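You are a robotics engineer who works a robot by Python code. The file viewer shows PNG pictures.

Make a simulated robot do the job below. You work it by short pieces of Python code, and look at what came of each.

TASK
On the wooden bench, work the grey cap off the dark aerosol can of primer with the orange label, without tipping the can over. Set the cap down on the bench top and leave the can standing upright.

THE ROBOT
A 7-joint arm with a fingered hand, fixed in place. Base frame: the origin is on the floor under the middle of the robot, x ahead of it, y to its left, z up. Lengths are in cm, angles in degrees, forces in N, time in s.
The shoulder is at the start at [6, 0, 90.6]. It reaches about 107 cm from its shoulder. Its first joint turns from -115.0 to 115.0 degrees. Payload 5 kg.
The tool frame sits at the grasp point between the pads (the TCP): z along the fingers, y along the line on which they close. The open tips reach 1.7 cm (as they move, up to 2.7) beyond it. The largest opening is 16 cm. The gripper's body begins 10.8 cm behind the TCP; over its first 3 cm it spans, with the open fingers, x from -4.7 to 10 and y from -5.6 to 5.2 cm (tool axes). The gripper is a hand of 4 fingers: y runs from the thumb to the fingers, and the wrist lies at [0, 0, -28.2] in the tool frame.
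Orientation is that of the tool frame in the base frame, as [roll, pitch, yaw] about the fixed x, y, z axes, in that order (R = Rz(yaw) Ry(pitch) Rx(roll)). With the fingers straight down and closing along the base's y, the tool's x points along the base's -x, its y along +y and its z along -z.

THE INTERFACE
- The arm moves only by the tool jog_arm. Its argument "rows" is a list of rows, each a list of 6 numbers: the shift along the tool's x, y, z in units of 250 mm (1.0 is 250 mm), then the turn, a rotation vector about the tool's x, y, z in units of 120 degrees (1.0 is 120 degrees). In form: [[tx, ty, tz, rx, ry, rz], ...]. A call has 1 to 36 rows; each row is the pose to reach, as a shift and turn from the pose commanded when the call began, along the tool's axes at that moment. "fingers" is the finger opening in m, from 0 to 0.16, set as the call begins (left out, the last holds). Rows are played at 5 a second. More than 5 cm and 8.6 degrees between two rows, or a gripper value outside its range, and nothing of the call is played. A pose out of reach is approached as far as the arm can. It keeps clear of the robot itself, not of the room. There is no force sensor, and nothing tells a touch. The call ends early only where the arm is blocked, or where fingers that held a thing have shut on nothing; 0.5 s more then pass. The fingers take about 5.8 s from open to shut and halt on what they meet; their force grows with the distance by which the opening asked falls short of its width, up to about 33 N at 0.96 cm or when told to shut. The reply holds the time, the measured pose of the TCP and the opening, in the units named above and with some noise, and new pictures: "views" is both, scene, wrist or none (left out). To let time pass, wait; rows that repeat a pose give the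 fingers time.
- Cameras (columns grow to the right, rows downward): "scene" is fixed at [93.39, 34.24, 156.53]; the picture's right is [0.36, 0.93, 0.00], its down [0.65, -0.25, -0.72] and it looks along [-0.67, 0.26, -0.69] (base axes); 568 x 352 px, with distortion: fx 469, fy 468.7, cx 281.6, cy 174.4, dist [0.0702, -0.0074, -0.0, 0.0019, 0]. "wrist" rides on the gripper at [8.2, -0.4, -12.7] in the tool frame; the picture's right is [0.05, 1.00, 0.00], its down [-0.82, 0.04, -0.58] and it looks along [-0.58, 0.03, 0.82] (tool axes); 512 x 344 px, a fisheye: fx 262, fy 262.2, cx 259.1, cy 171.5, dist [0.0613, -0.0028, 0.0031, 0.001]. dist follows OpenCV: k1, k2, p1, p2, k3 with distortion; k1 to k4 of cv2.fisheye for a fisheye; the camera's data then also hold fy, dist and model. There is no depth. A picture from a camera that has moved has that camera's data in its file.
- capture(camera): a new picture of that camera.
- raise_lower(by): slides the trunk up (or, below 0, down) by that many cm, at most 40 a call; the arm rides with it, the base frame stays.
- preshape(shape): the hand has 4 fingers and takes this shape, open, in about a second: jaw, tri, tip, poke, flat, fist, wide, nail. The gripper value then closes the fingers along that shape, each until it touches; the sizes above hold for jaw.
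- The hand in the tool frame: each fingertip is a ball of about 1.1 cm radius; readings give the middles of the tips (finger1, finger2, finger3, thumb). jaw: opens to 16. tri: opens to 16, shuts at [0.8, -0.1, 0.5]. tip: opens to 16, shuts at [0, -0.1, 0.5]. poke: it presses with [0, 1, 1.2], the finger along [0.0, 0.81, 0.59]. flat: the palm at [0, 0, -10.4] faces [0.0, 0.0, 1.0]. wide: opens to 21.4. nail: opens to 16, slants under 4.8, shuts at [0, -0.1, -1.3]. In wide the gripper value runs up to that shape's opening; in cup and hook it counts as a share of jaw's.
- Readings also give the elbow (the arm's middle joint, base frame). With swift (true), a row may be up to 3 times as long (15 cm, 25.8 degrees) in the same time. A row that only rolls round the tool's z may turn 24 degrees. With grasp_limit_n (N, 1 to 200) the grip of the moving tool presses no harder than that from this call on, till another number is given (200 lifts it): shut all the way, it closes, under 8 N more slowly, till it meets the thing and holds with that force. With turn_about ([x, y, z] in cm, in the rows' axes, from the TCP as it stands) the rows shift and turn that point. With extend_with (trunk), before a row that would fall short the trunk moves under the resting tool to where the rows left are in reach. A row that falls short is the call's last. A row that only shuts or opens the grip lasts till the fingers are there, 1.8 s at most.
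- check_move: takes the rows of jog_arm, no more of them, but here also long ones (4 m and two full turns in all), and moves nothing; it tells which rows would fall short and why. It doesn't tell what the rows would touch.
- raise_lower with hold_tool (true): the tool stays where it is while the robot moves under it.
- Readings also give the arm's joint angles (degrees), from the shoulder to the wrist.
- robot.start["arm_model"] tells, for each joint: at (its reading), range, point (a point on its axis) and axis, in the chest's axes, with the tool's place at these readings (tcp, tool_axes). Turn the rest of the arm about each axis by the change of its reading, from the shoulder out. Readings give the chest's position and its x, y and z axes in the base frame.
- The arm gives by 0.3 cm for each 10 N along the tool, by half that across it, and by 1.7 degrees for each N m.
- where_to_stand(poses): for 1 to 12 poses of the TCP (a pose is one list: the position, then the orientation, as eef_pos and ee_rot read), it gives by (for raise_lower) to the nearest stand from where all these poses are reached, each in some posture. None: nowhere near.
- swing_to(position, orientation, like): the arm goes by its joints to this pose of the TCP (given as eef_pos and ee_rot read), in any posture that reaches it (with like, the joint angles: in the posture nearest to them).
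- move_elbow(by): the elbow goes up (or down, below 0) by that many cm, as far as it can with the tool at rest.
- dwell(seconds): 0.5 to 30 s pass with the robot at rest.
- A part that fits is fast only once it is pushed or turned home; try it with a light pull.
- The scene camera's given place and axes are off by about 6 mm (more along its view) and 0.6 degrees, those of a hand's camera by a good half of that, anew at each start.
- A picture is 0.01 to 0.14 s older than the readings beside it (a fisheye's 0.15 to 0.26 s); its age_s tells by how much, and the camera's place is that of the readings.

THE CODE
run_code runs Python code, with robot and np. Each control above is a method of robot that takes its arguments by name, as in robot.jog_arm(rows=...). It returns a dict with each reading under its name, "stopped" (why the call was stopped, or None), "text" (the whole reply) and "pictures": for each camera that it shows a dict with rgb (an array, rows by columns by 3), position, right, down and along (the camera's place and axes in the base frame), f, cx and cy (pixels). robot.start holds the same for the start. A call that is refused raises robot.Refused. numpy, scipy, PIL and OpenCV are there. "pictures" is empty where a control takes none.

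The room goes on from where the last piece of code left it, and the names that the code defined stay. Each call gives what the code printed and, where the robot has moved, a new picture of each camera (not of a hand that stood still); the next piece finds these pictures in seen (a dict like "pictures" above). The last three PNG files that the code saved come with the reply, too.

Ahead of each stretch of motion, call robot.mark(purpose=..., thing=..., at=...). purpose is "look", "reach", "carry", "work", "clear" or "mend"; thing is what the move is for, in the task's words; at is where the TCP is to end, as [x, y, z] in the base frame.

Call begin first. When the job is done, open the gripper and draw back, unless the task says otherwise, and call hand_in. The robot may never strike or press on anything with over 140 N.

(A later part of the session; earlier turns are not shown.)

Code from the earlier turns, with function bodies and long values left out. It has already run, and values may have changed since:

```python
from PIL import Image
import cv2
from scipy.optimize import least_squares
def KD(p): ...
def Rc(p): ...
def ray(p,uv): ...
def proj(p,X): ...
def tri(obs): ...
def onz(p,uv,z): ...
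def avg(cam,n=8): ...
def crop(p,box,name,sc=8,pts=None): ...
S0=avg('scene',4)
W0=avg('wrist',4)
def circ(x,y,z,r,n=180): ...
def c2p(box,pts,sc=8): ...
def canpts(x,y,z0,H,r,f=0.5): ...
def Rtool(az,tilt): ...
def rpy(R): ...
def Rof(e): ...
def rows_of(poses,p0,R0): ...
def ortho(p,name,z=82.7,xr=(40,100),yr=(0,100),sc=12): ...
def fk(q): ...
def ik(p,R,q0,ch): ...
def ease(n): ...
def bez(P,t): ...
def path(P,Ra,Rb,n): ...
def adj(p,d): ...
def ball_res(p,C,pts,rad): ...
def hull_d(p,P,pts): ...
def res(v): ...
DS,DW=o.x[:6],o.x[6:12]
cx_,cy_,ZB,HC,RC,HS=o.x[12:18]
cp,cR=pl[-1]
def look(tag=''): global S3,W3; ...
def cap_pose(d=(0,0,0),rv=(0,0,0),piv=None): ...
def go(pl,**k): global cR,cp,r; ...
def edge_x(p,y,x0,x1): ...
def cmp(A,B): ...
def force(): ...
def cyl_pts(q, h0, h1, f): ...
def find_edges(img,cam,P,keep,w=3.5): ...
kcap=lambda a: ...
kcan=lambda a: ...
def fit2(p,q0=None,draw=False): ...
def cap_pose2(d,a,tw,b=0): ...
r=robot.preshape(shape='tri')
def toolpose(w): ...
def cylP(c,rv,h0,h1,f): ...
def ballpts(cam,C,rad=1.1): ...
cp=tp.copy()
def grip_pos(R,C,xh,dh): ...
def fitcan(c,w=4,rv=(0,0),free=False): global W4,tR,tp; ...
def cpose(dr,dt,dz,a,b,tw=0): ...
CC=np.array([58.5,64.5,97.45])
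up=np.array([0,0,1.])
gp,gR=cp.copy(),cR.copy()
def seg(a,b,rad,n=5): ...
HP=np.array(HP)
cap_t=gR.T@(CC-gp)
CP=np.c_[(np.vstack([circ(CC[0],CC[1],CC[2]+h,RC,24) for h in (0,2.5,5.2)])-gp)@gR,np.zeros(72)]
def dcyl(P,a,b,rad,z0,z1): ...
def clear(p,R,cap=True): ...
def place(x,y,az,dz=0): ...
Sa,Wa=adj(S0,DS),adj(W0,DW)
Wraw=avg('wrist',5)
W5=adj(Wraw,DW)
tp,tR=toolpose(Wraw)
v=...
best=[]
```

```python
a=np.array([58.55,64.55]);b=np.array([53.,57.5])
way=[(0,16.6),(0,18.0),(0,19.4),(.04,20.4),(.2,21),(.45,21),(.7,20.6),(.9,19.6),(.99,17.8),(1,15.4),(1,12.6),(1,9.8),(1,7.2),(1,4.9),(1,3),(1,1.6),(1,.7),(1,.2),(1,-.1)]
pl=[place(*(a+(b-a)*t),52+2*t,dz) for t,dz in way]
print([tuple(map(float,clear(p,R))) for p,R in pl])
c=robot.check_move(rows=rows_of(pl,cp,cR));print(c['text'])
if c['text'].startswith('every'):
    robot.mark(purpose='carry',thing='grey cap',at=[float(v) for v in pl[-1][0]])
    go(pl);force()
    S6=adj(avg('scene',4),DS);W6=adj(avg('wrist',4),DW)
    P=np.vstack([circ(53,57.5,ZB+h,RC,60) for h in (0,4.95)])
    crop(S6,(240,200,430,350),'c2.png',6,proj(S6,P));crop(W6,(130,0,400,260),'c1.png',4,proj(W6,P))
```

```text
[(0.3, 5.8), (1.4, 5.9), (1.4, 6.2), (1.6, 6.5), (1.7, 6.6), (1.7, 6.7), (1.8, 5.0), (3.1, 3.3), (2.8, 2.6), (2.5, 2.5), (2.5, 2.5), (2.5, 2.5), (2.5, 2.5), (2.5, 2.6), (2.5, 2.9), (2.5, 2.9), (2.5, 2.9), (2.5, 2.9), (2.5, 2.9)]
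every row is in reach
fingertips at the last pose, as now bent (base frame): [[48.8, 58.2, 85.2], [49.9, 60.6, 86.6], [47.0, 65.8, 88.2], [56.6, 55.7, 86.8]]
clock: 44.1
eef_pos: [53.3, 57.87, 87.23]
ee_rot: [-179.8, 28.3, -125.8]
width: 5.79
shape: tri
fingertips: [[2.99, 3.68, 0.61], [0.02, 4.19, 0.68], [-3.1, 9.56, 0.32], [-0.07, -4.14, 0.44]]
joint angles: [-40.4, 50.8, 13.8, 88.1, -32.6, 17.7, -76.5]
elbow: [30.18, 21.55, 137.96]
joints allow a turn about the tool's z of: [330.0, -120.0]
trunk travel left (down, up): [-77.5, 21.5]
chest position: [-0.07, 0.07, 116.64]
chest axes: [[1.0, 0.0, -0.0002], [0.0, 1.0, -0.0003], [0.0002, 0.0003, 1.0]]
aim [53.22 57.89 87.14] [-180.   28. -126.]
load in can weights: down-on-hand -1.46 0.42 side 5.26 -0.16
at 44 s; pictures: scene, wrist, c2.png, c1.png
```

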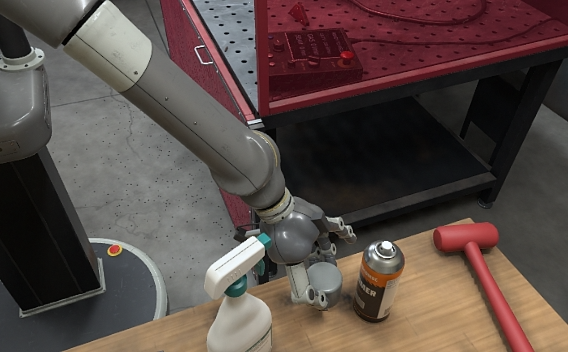

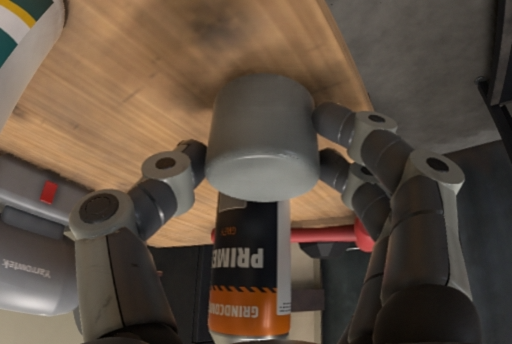

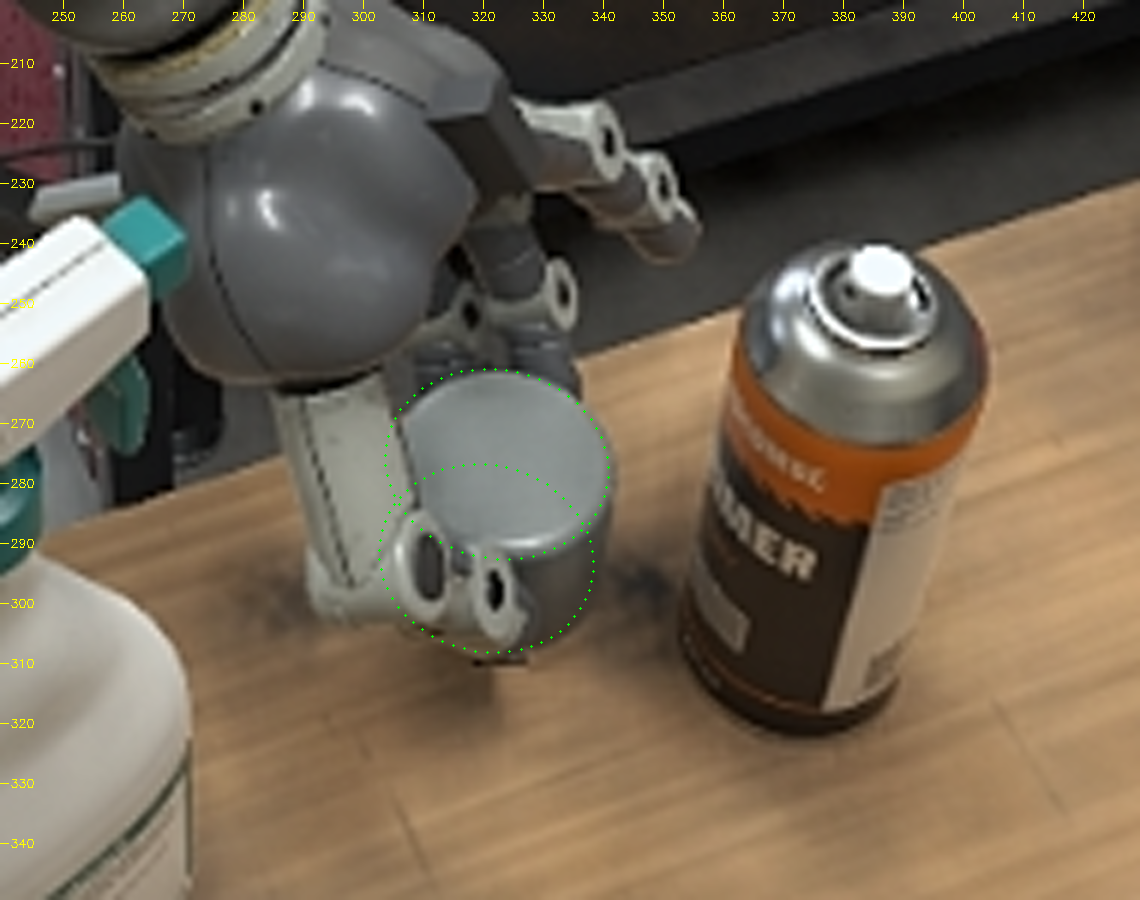

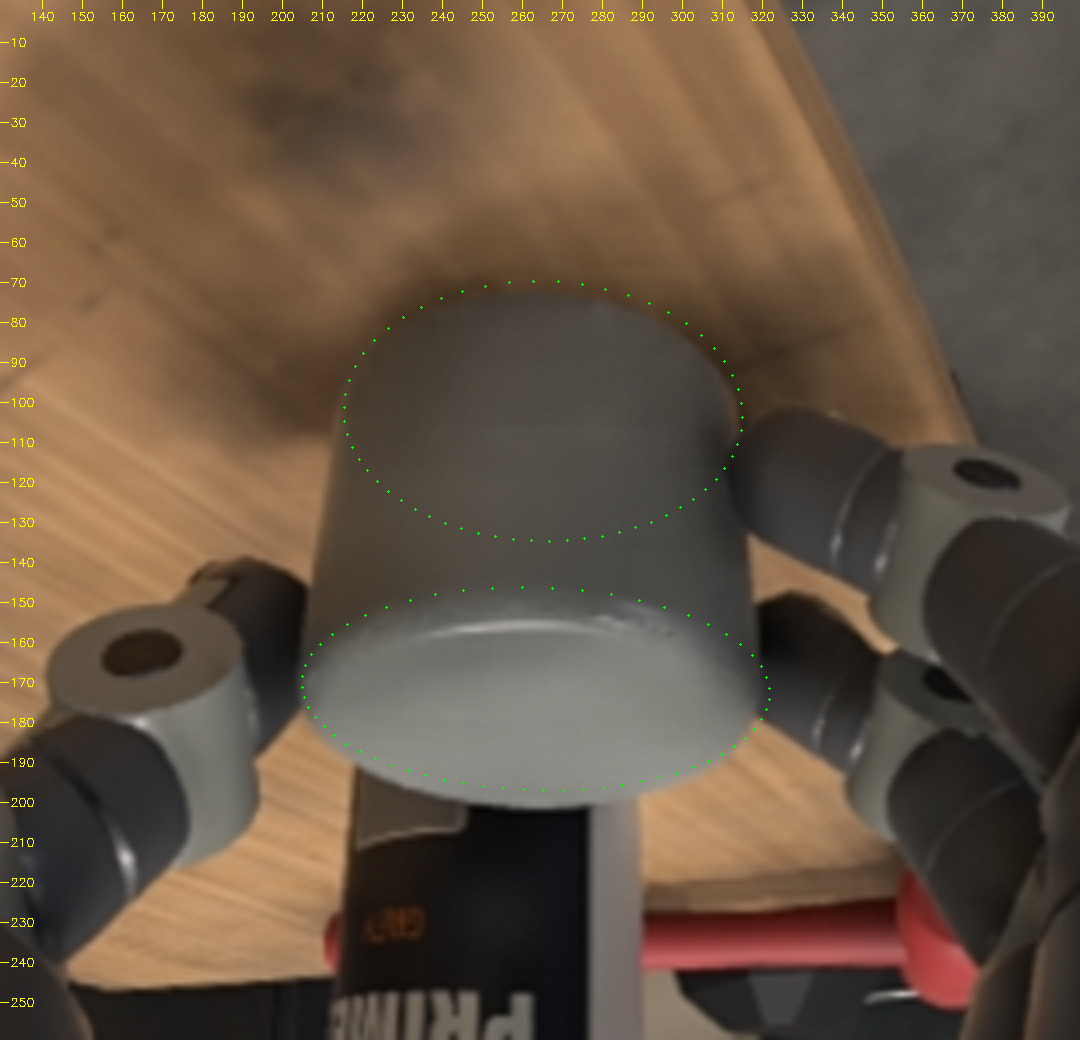

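```python
go([(cp-up*.2,cR)]);force()
end=cp+np.array([-7,-1.5,21])
pl=path([cp,cp+up*8,cp+[-2,0,14],end],cR,cR,11)
print([tuple(map(float,clear(p,R,False))) for p,R in pl])
robot.mark(purpose='clear',thing='grey cap',at=[float(v) for v in end])
go([(cp,cR)],fingers=0.078)
if r['width']>7.3 and min(min(clear(p,R,False)) for p,R in pl)>2: go(pl)
S7=adj(avg('scene',4),DS);W7=adj(avg('wrist',4),DW)
P=np.vstack([circ(53,57.5,ZB+h,RC,60) for h in (0,4.95)]+[circ(58.55,64.6,ZB+h,RC,60) for h in (0,HS)])
crop(S7,(190,190,568,352),'c2.png',4,proj(S7,P))
Image.fromarray(cv2.resize(((S7['rgb'].astype(float)+S0['rgb'])/2).astype(np.uint8),None,fx=2,fy=2)).save('c1.png')
```

```text
clock: 44.8
eef_pos: [53.18, 57.87, 86.87]
ee_rot: [-179.8, 28.3, -125.8]
width: 5.79
shape: tri
fingertips: [[2.99, 3.68, 0.61], [0.02, 4.19, 0.68], [-3.1, 9.56, 0.32], [-0.07, -4.14, 0.44]]
joint angles: [-40.6, 50.9, 13.6, 88.2, -32.6, 17.4, -76.2]
elbow: [30.12, 21.93, 138.25]
joints allow a turn about the tool's z of: [330.0, -120.0]
trunk travel left (down, up): [-77.5, 21.5]
chest position: [-0.08, 0.07, 116.64]
chest axes: [[1.0, 0.0, -0.0001], [0.0, 1.0, -0.0003], [0.0001, 0.0003, 1.0]]
aim [53.22 57.89 86.94] [-180.   28. -126.]
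load in can weights: down-on-hand -1.59 0.28 side 5.42 0.01
[(5.0, 2.9), (5.0, 2.9), (5.0, 2.7), (5.1, 2.5), (5.3, 2.5), (5.6, 2.5), (6.3, 2.7), (7.6, 3.1), (9.2, 3.7), (10.7, 4.3), (11.5, 4.9)]
clock: 46.3
eef_pos: [53.17, 57.88, 86.89]
ee_rot: [-179.8, 28.3, -125.8]
width: 7.73
shape: tri
fingertips: [[3.01, 4.81, 0.64], [-0.07, 4.87, 0.57], [-3.04, 12.01, -1.19], [0.09, -5.13, 0.39]]
joint angles: [-40.6, 50.9, 13.6, 88.2, -32.6, 17.4, -76.2]
elbow: [30.12, 21.93, 138.25]
joints allow a turn about the tool's z of: [330.0, -120.0]
trunk travel left (down, up): [-77.5, 21.5]
chest position: [-0.08, 0.07, 116.64]
chest axes: [[1.0, 0.0, -0.0001], [0.0, 1.0, -0.0003], [0.0001, 0.0003, 1.0]]
aim [53.22 57.89 86.94] [-180.   28. -126.]
clock: 49.1
eef_pos: [46.14, 56.17, 107.81]
ee_rot: [-179.8, 28.3, -125.8]
width: 7.76
shape: tri
fingertips: [[3.01, 5.0, 0.67], [-0.07, 4.87, 0.57], [-2.96, 12.49, -1.46], [0.09, -5.13, 0.39]]
joint angles: [-36.5, 26.9, 23.6, 96.3, -30.7, 36.8, -82.9]
elbow: [21.32, 13.46, 149.49]
joints allow a turn about the tool's z of: [330.0, -100.0]
trunk travel left (down, up): [-77.5, 21.5]
chest position: [-0.07, 0.08, 116.64]
chest axes: [[1.0, 0.0, -0.0002], [0.0, 1.0, -0.0003], [0.0002, 0.0003, 1.0]]
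aim [ 46.22  56.39 107.94] [-180.   28. -126.]
at 49 s; pictures: scene, wrist, c2.png, c1.png
```

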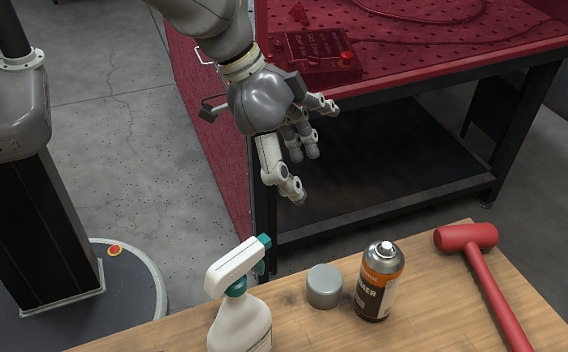

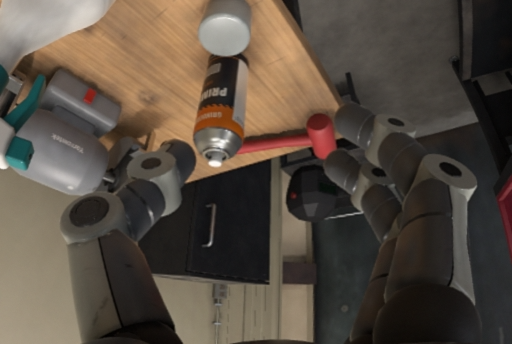

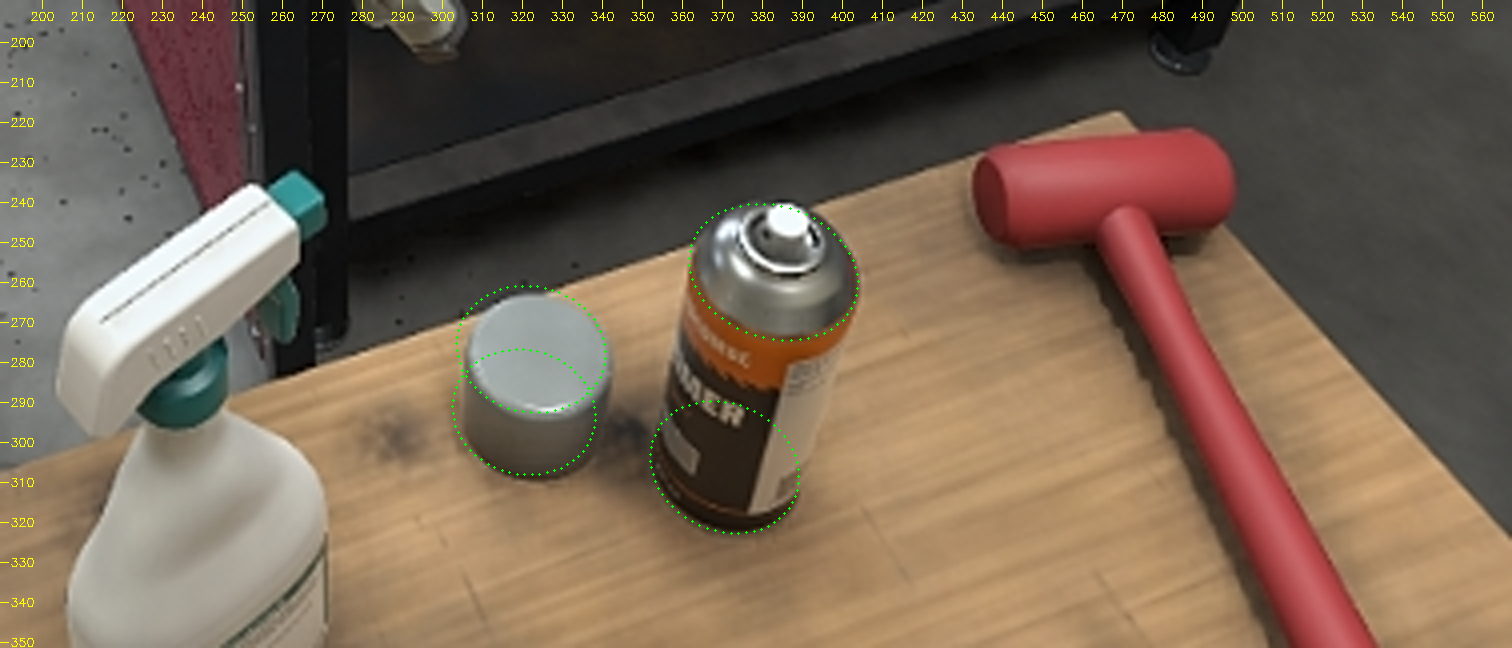

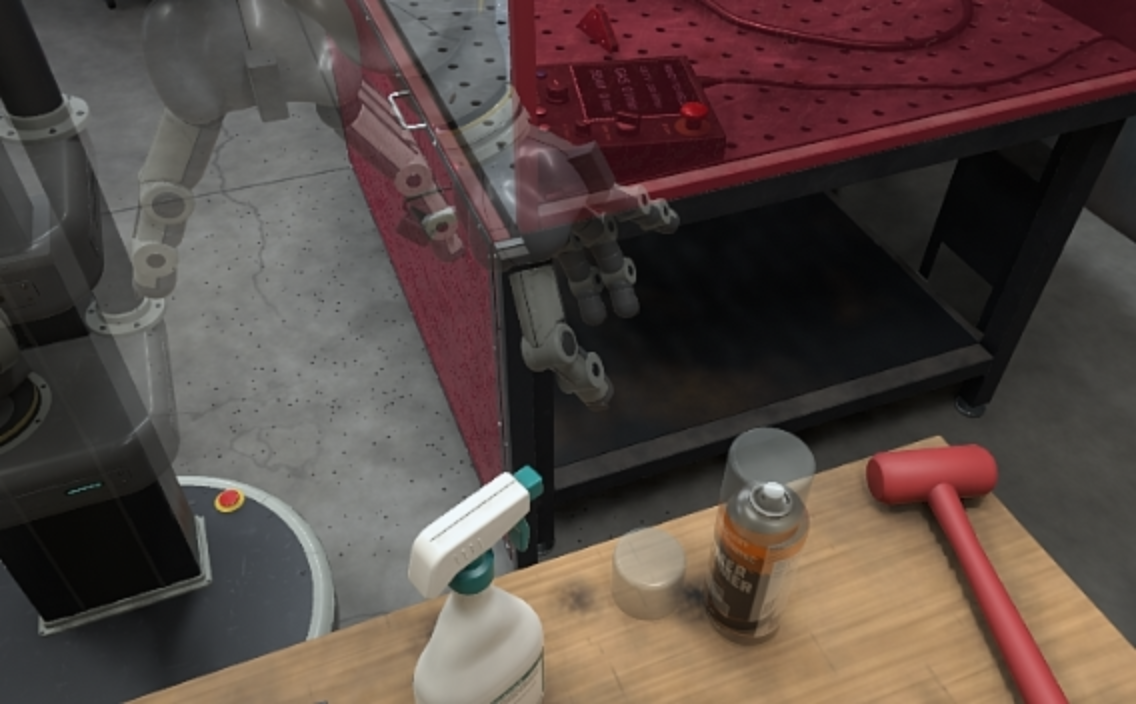

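Request:
hand_in()

```text
Handed in.
```

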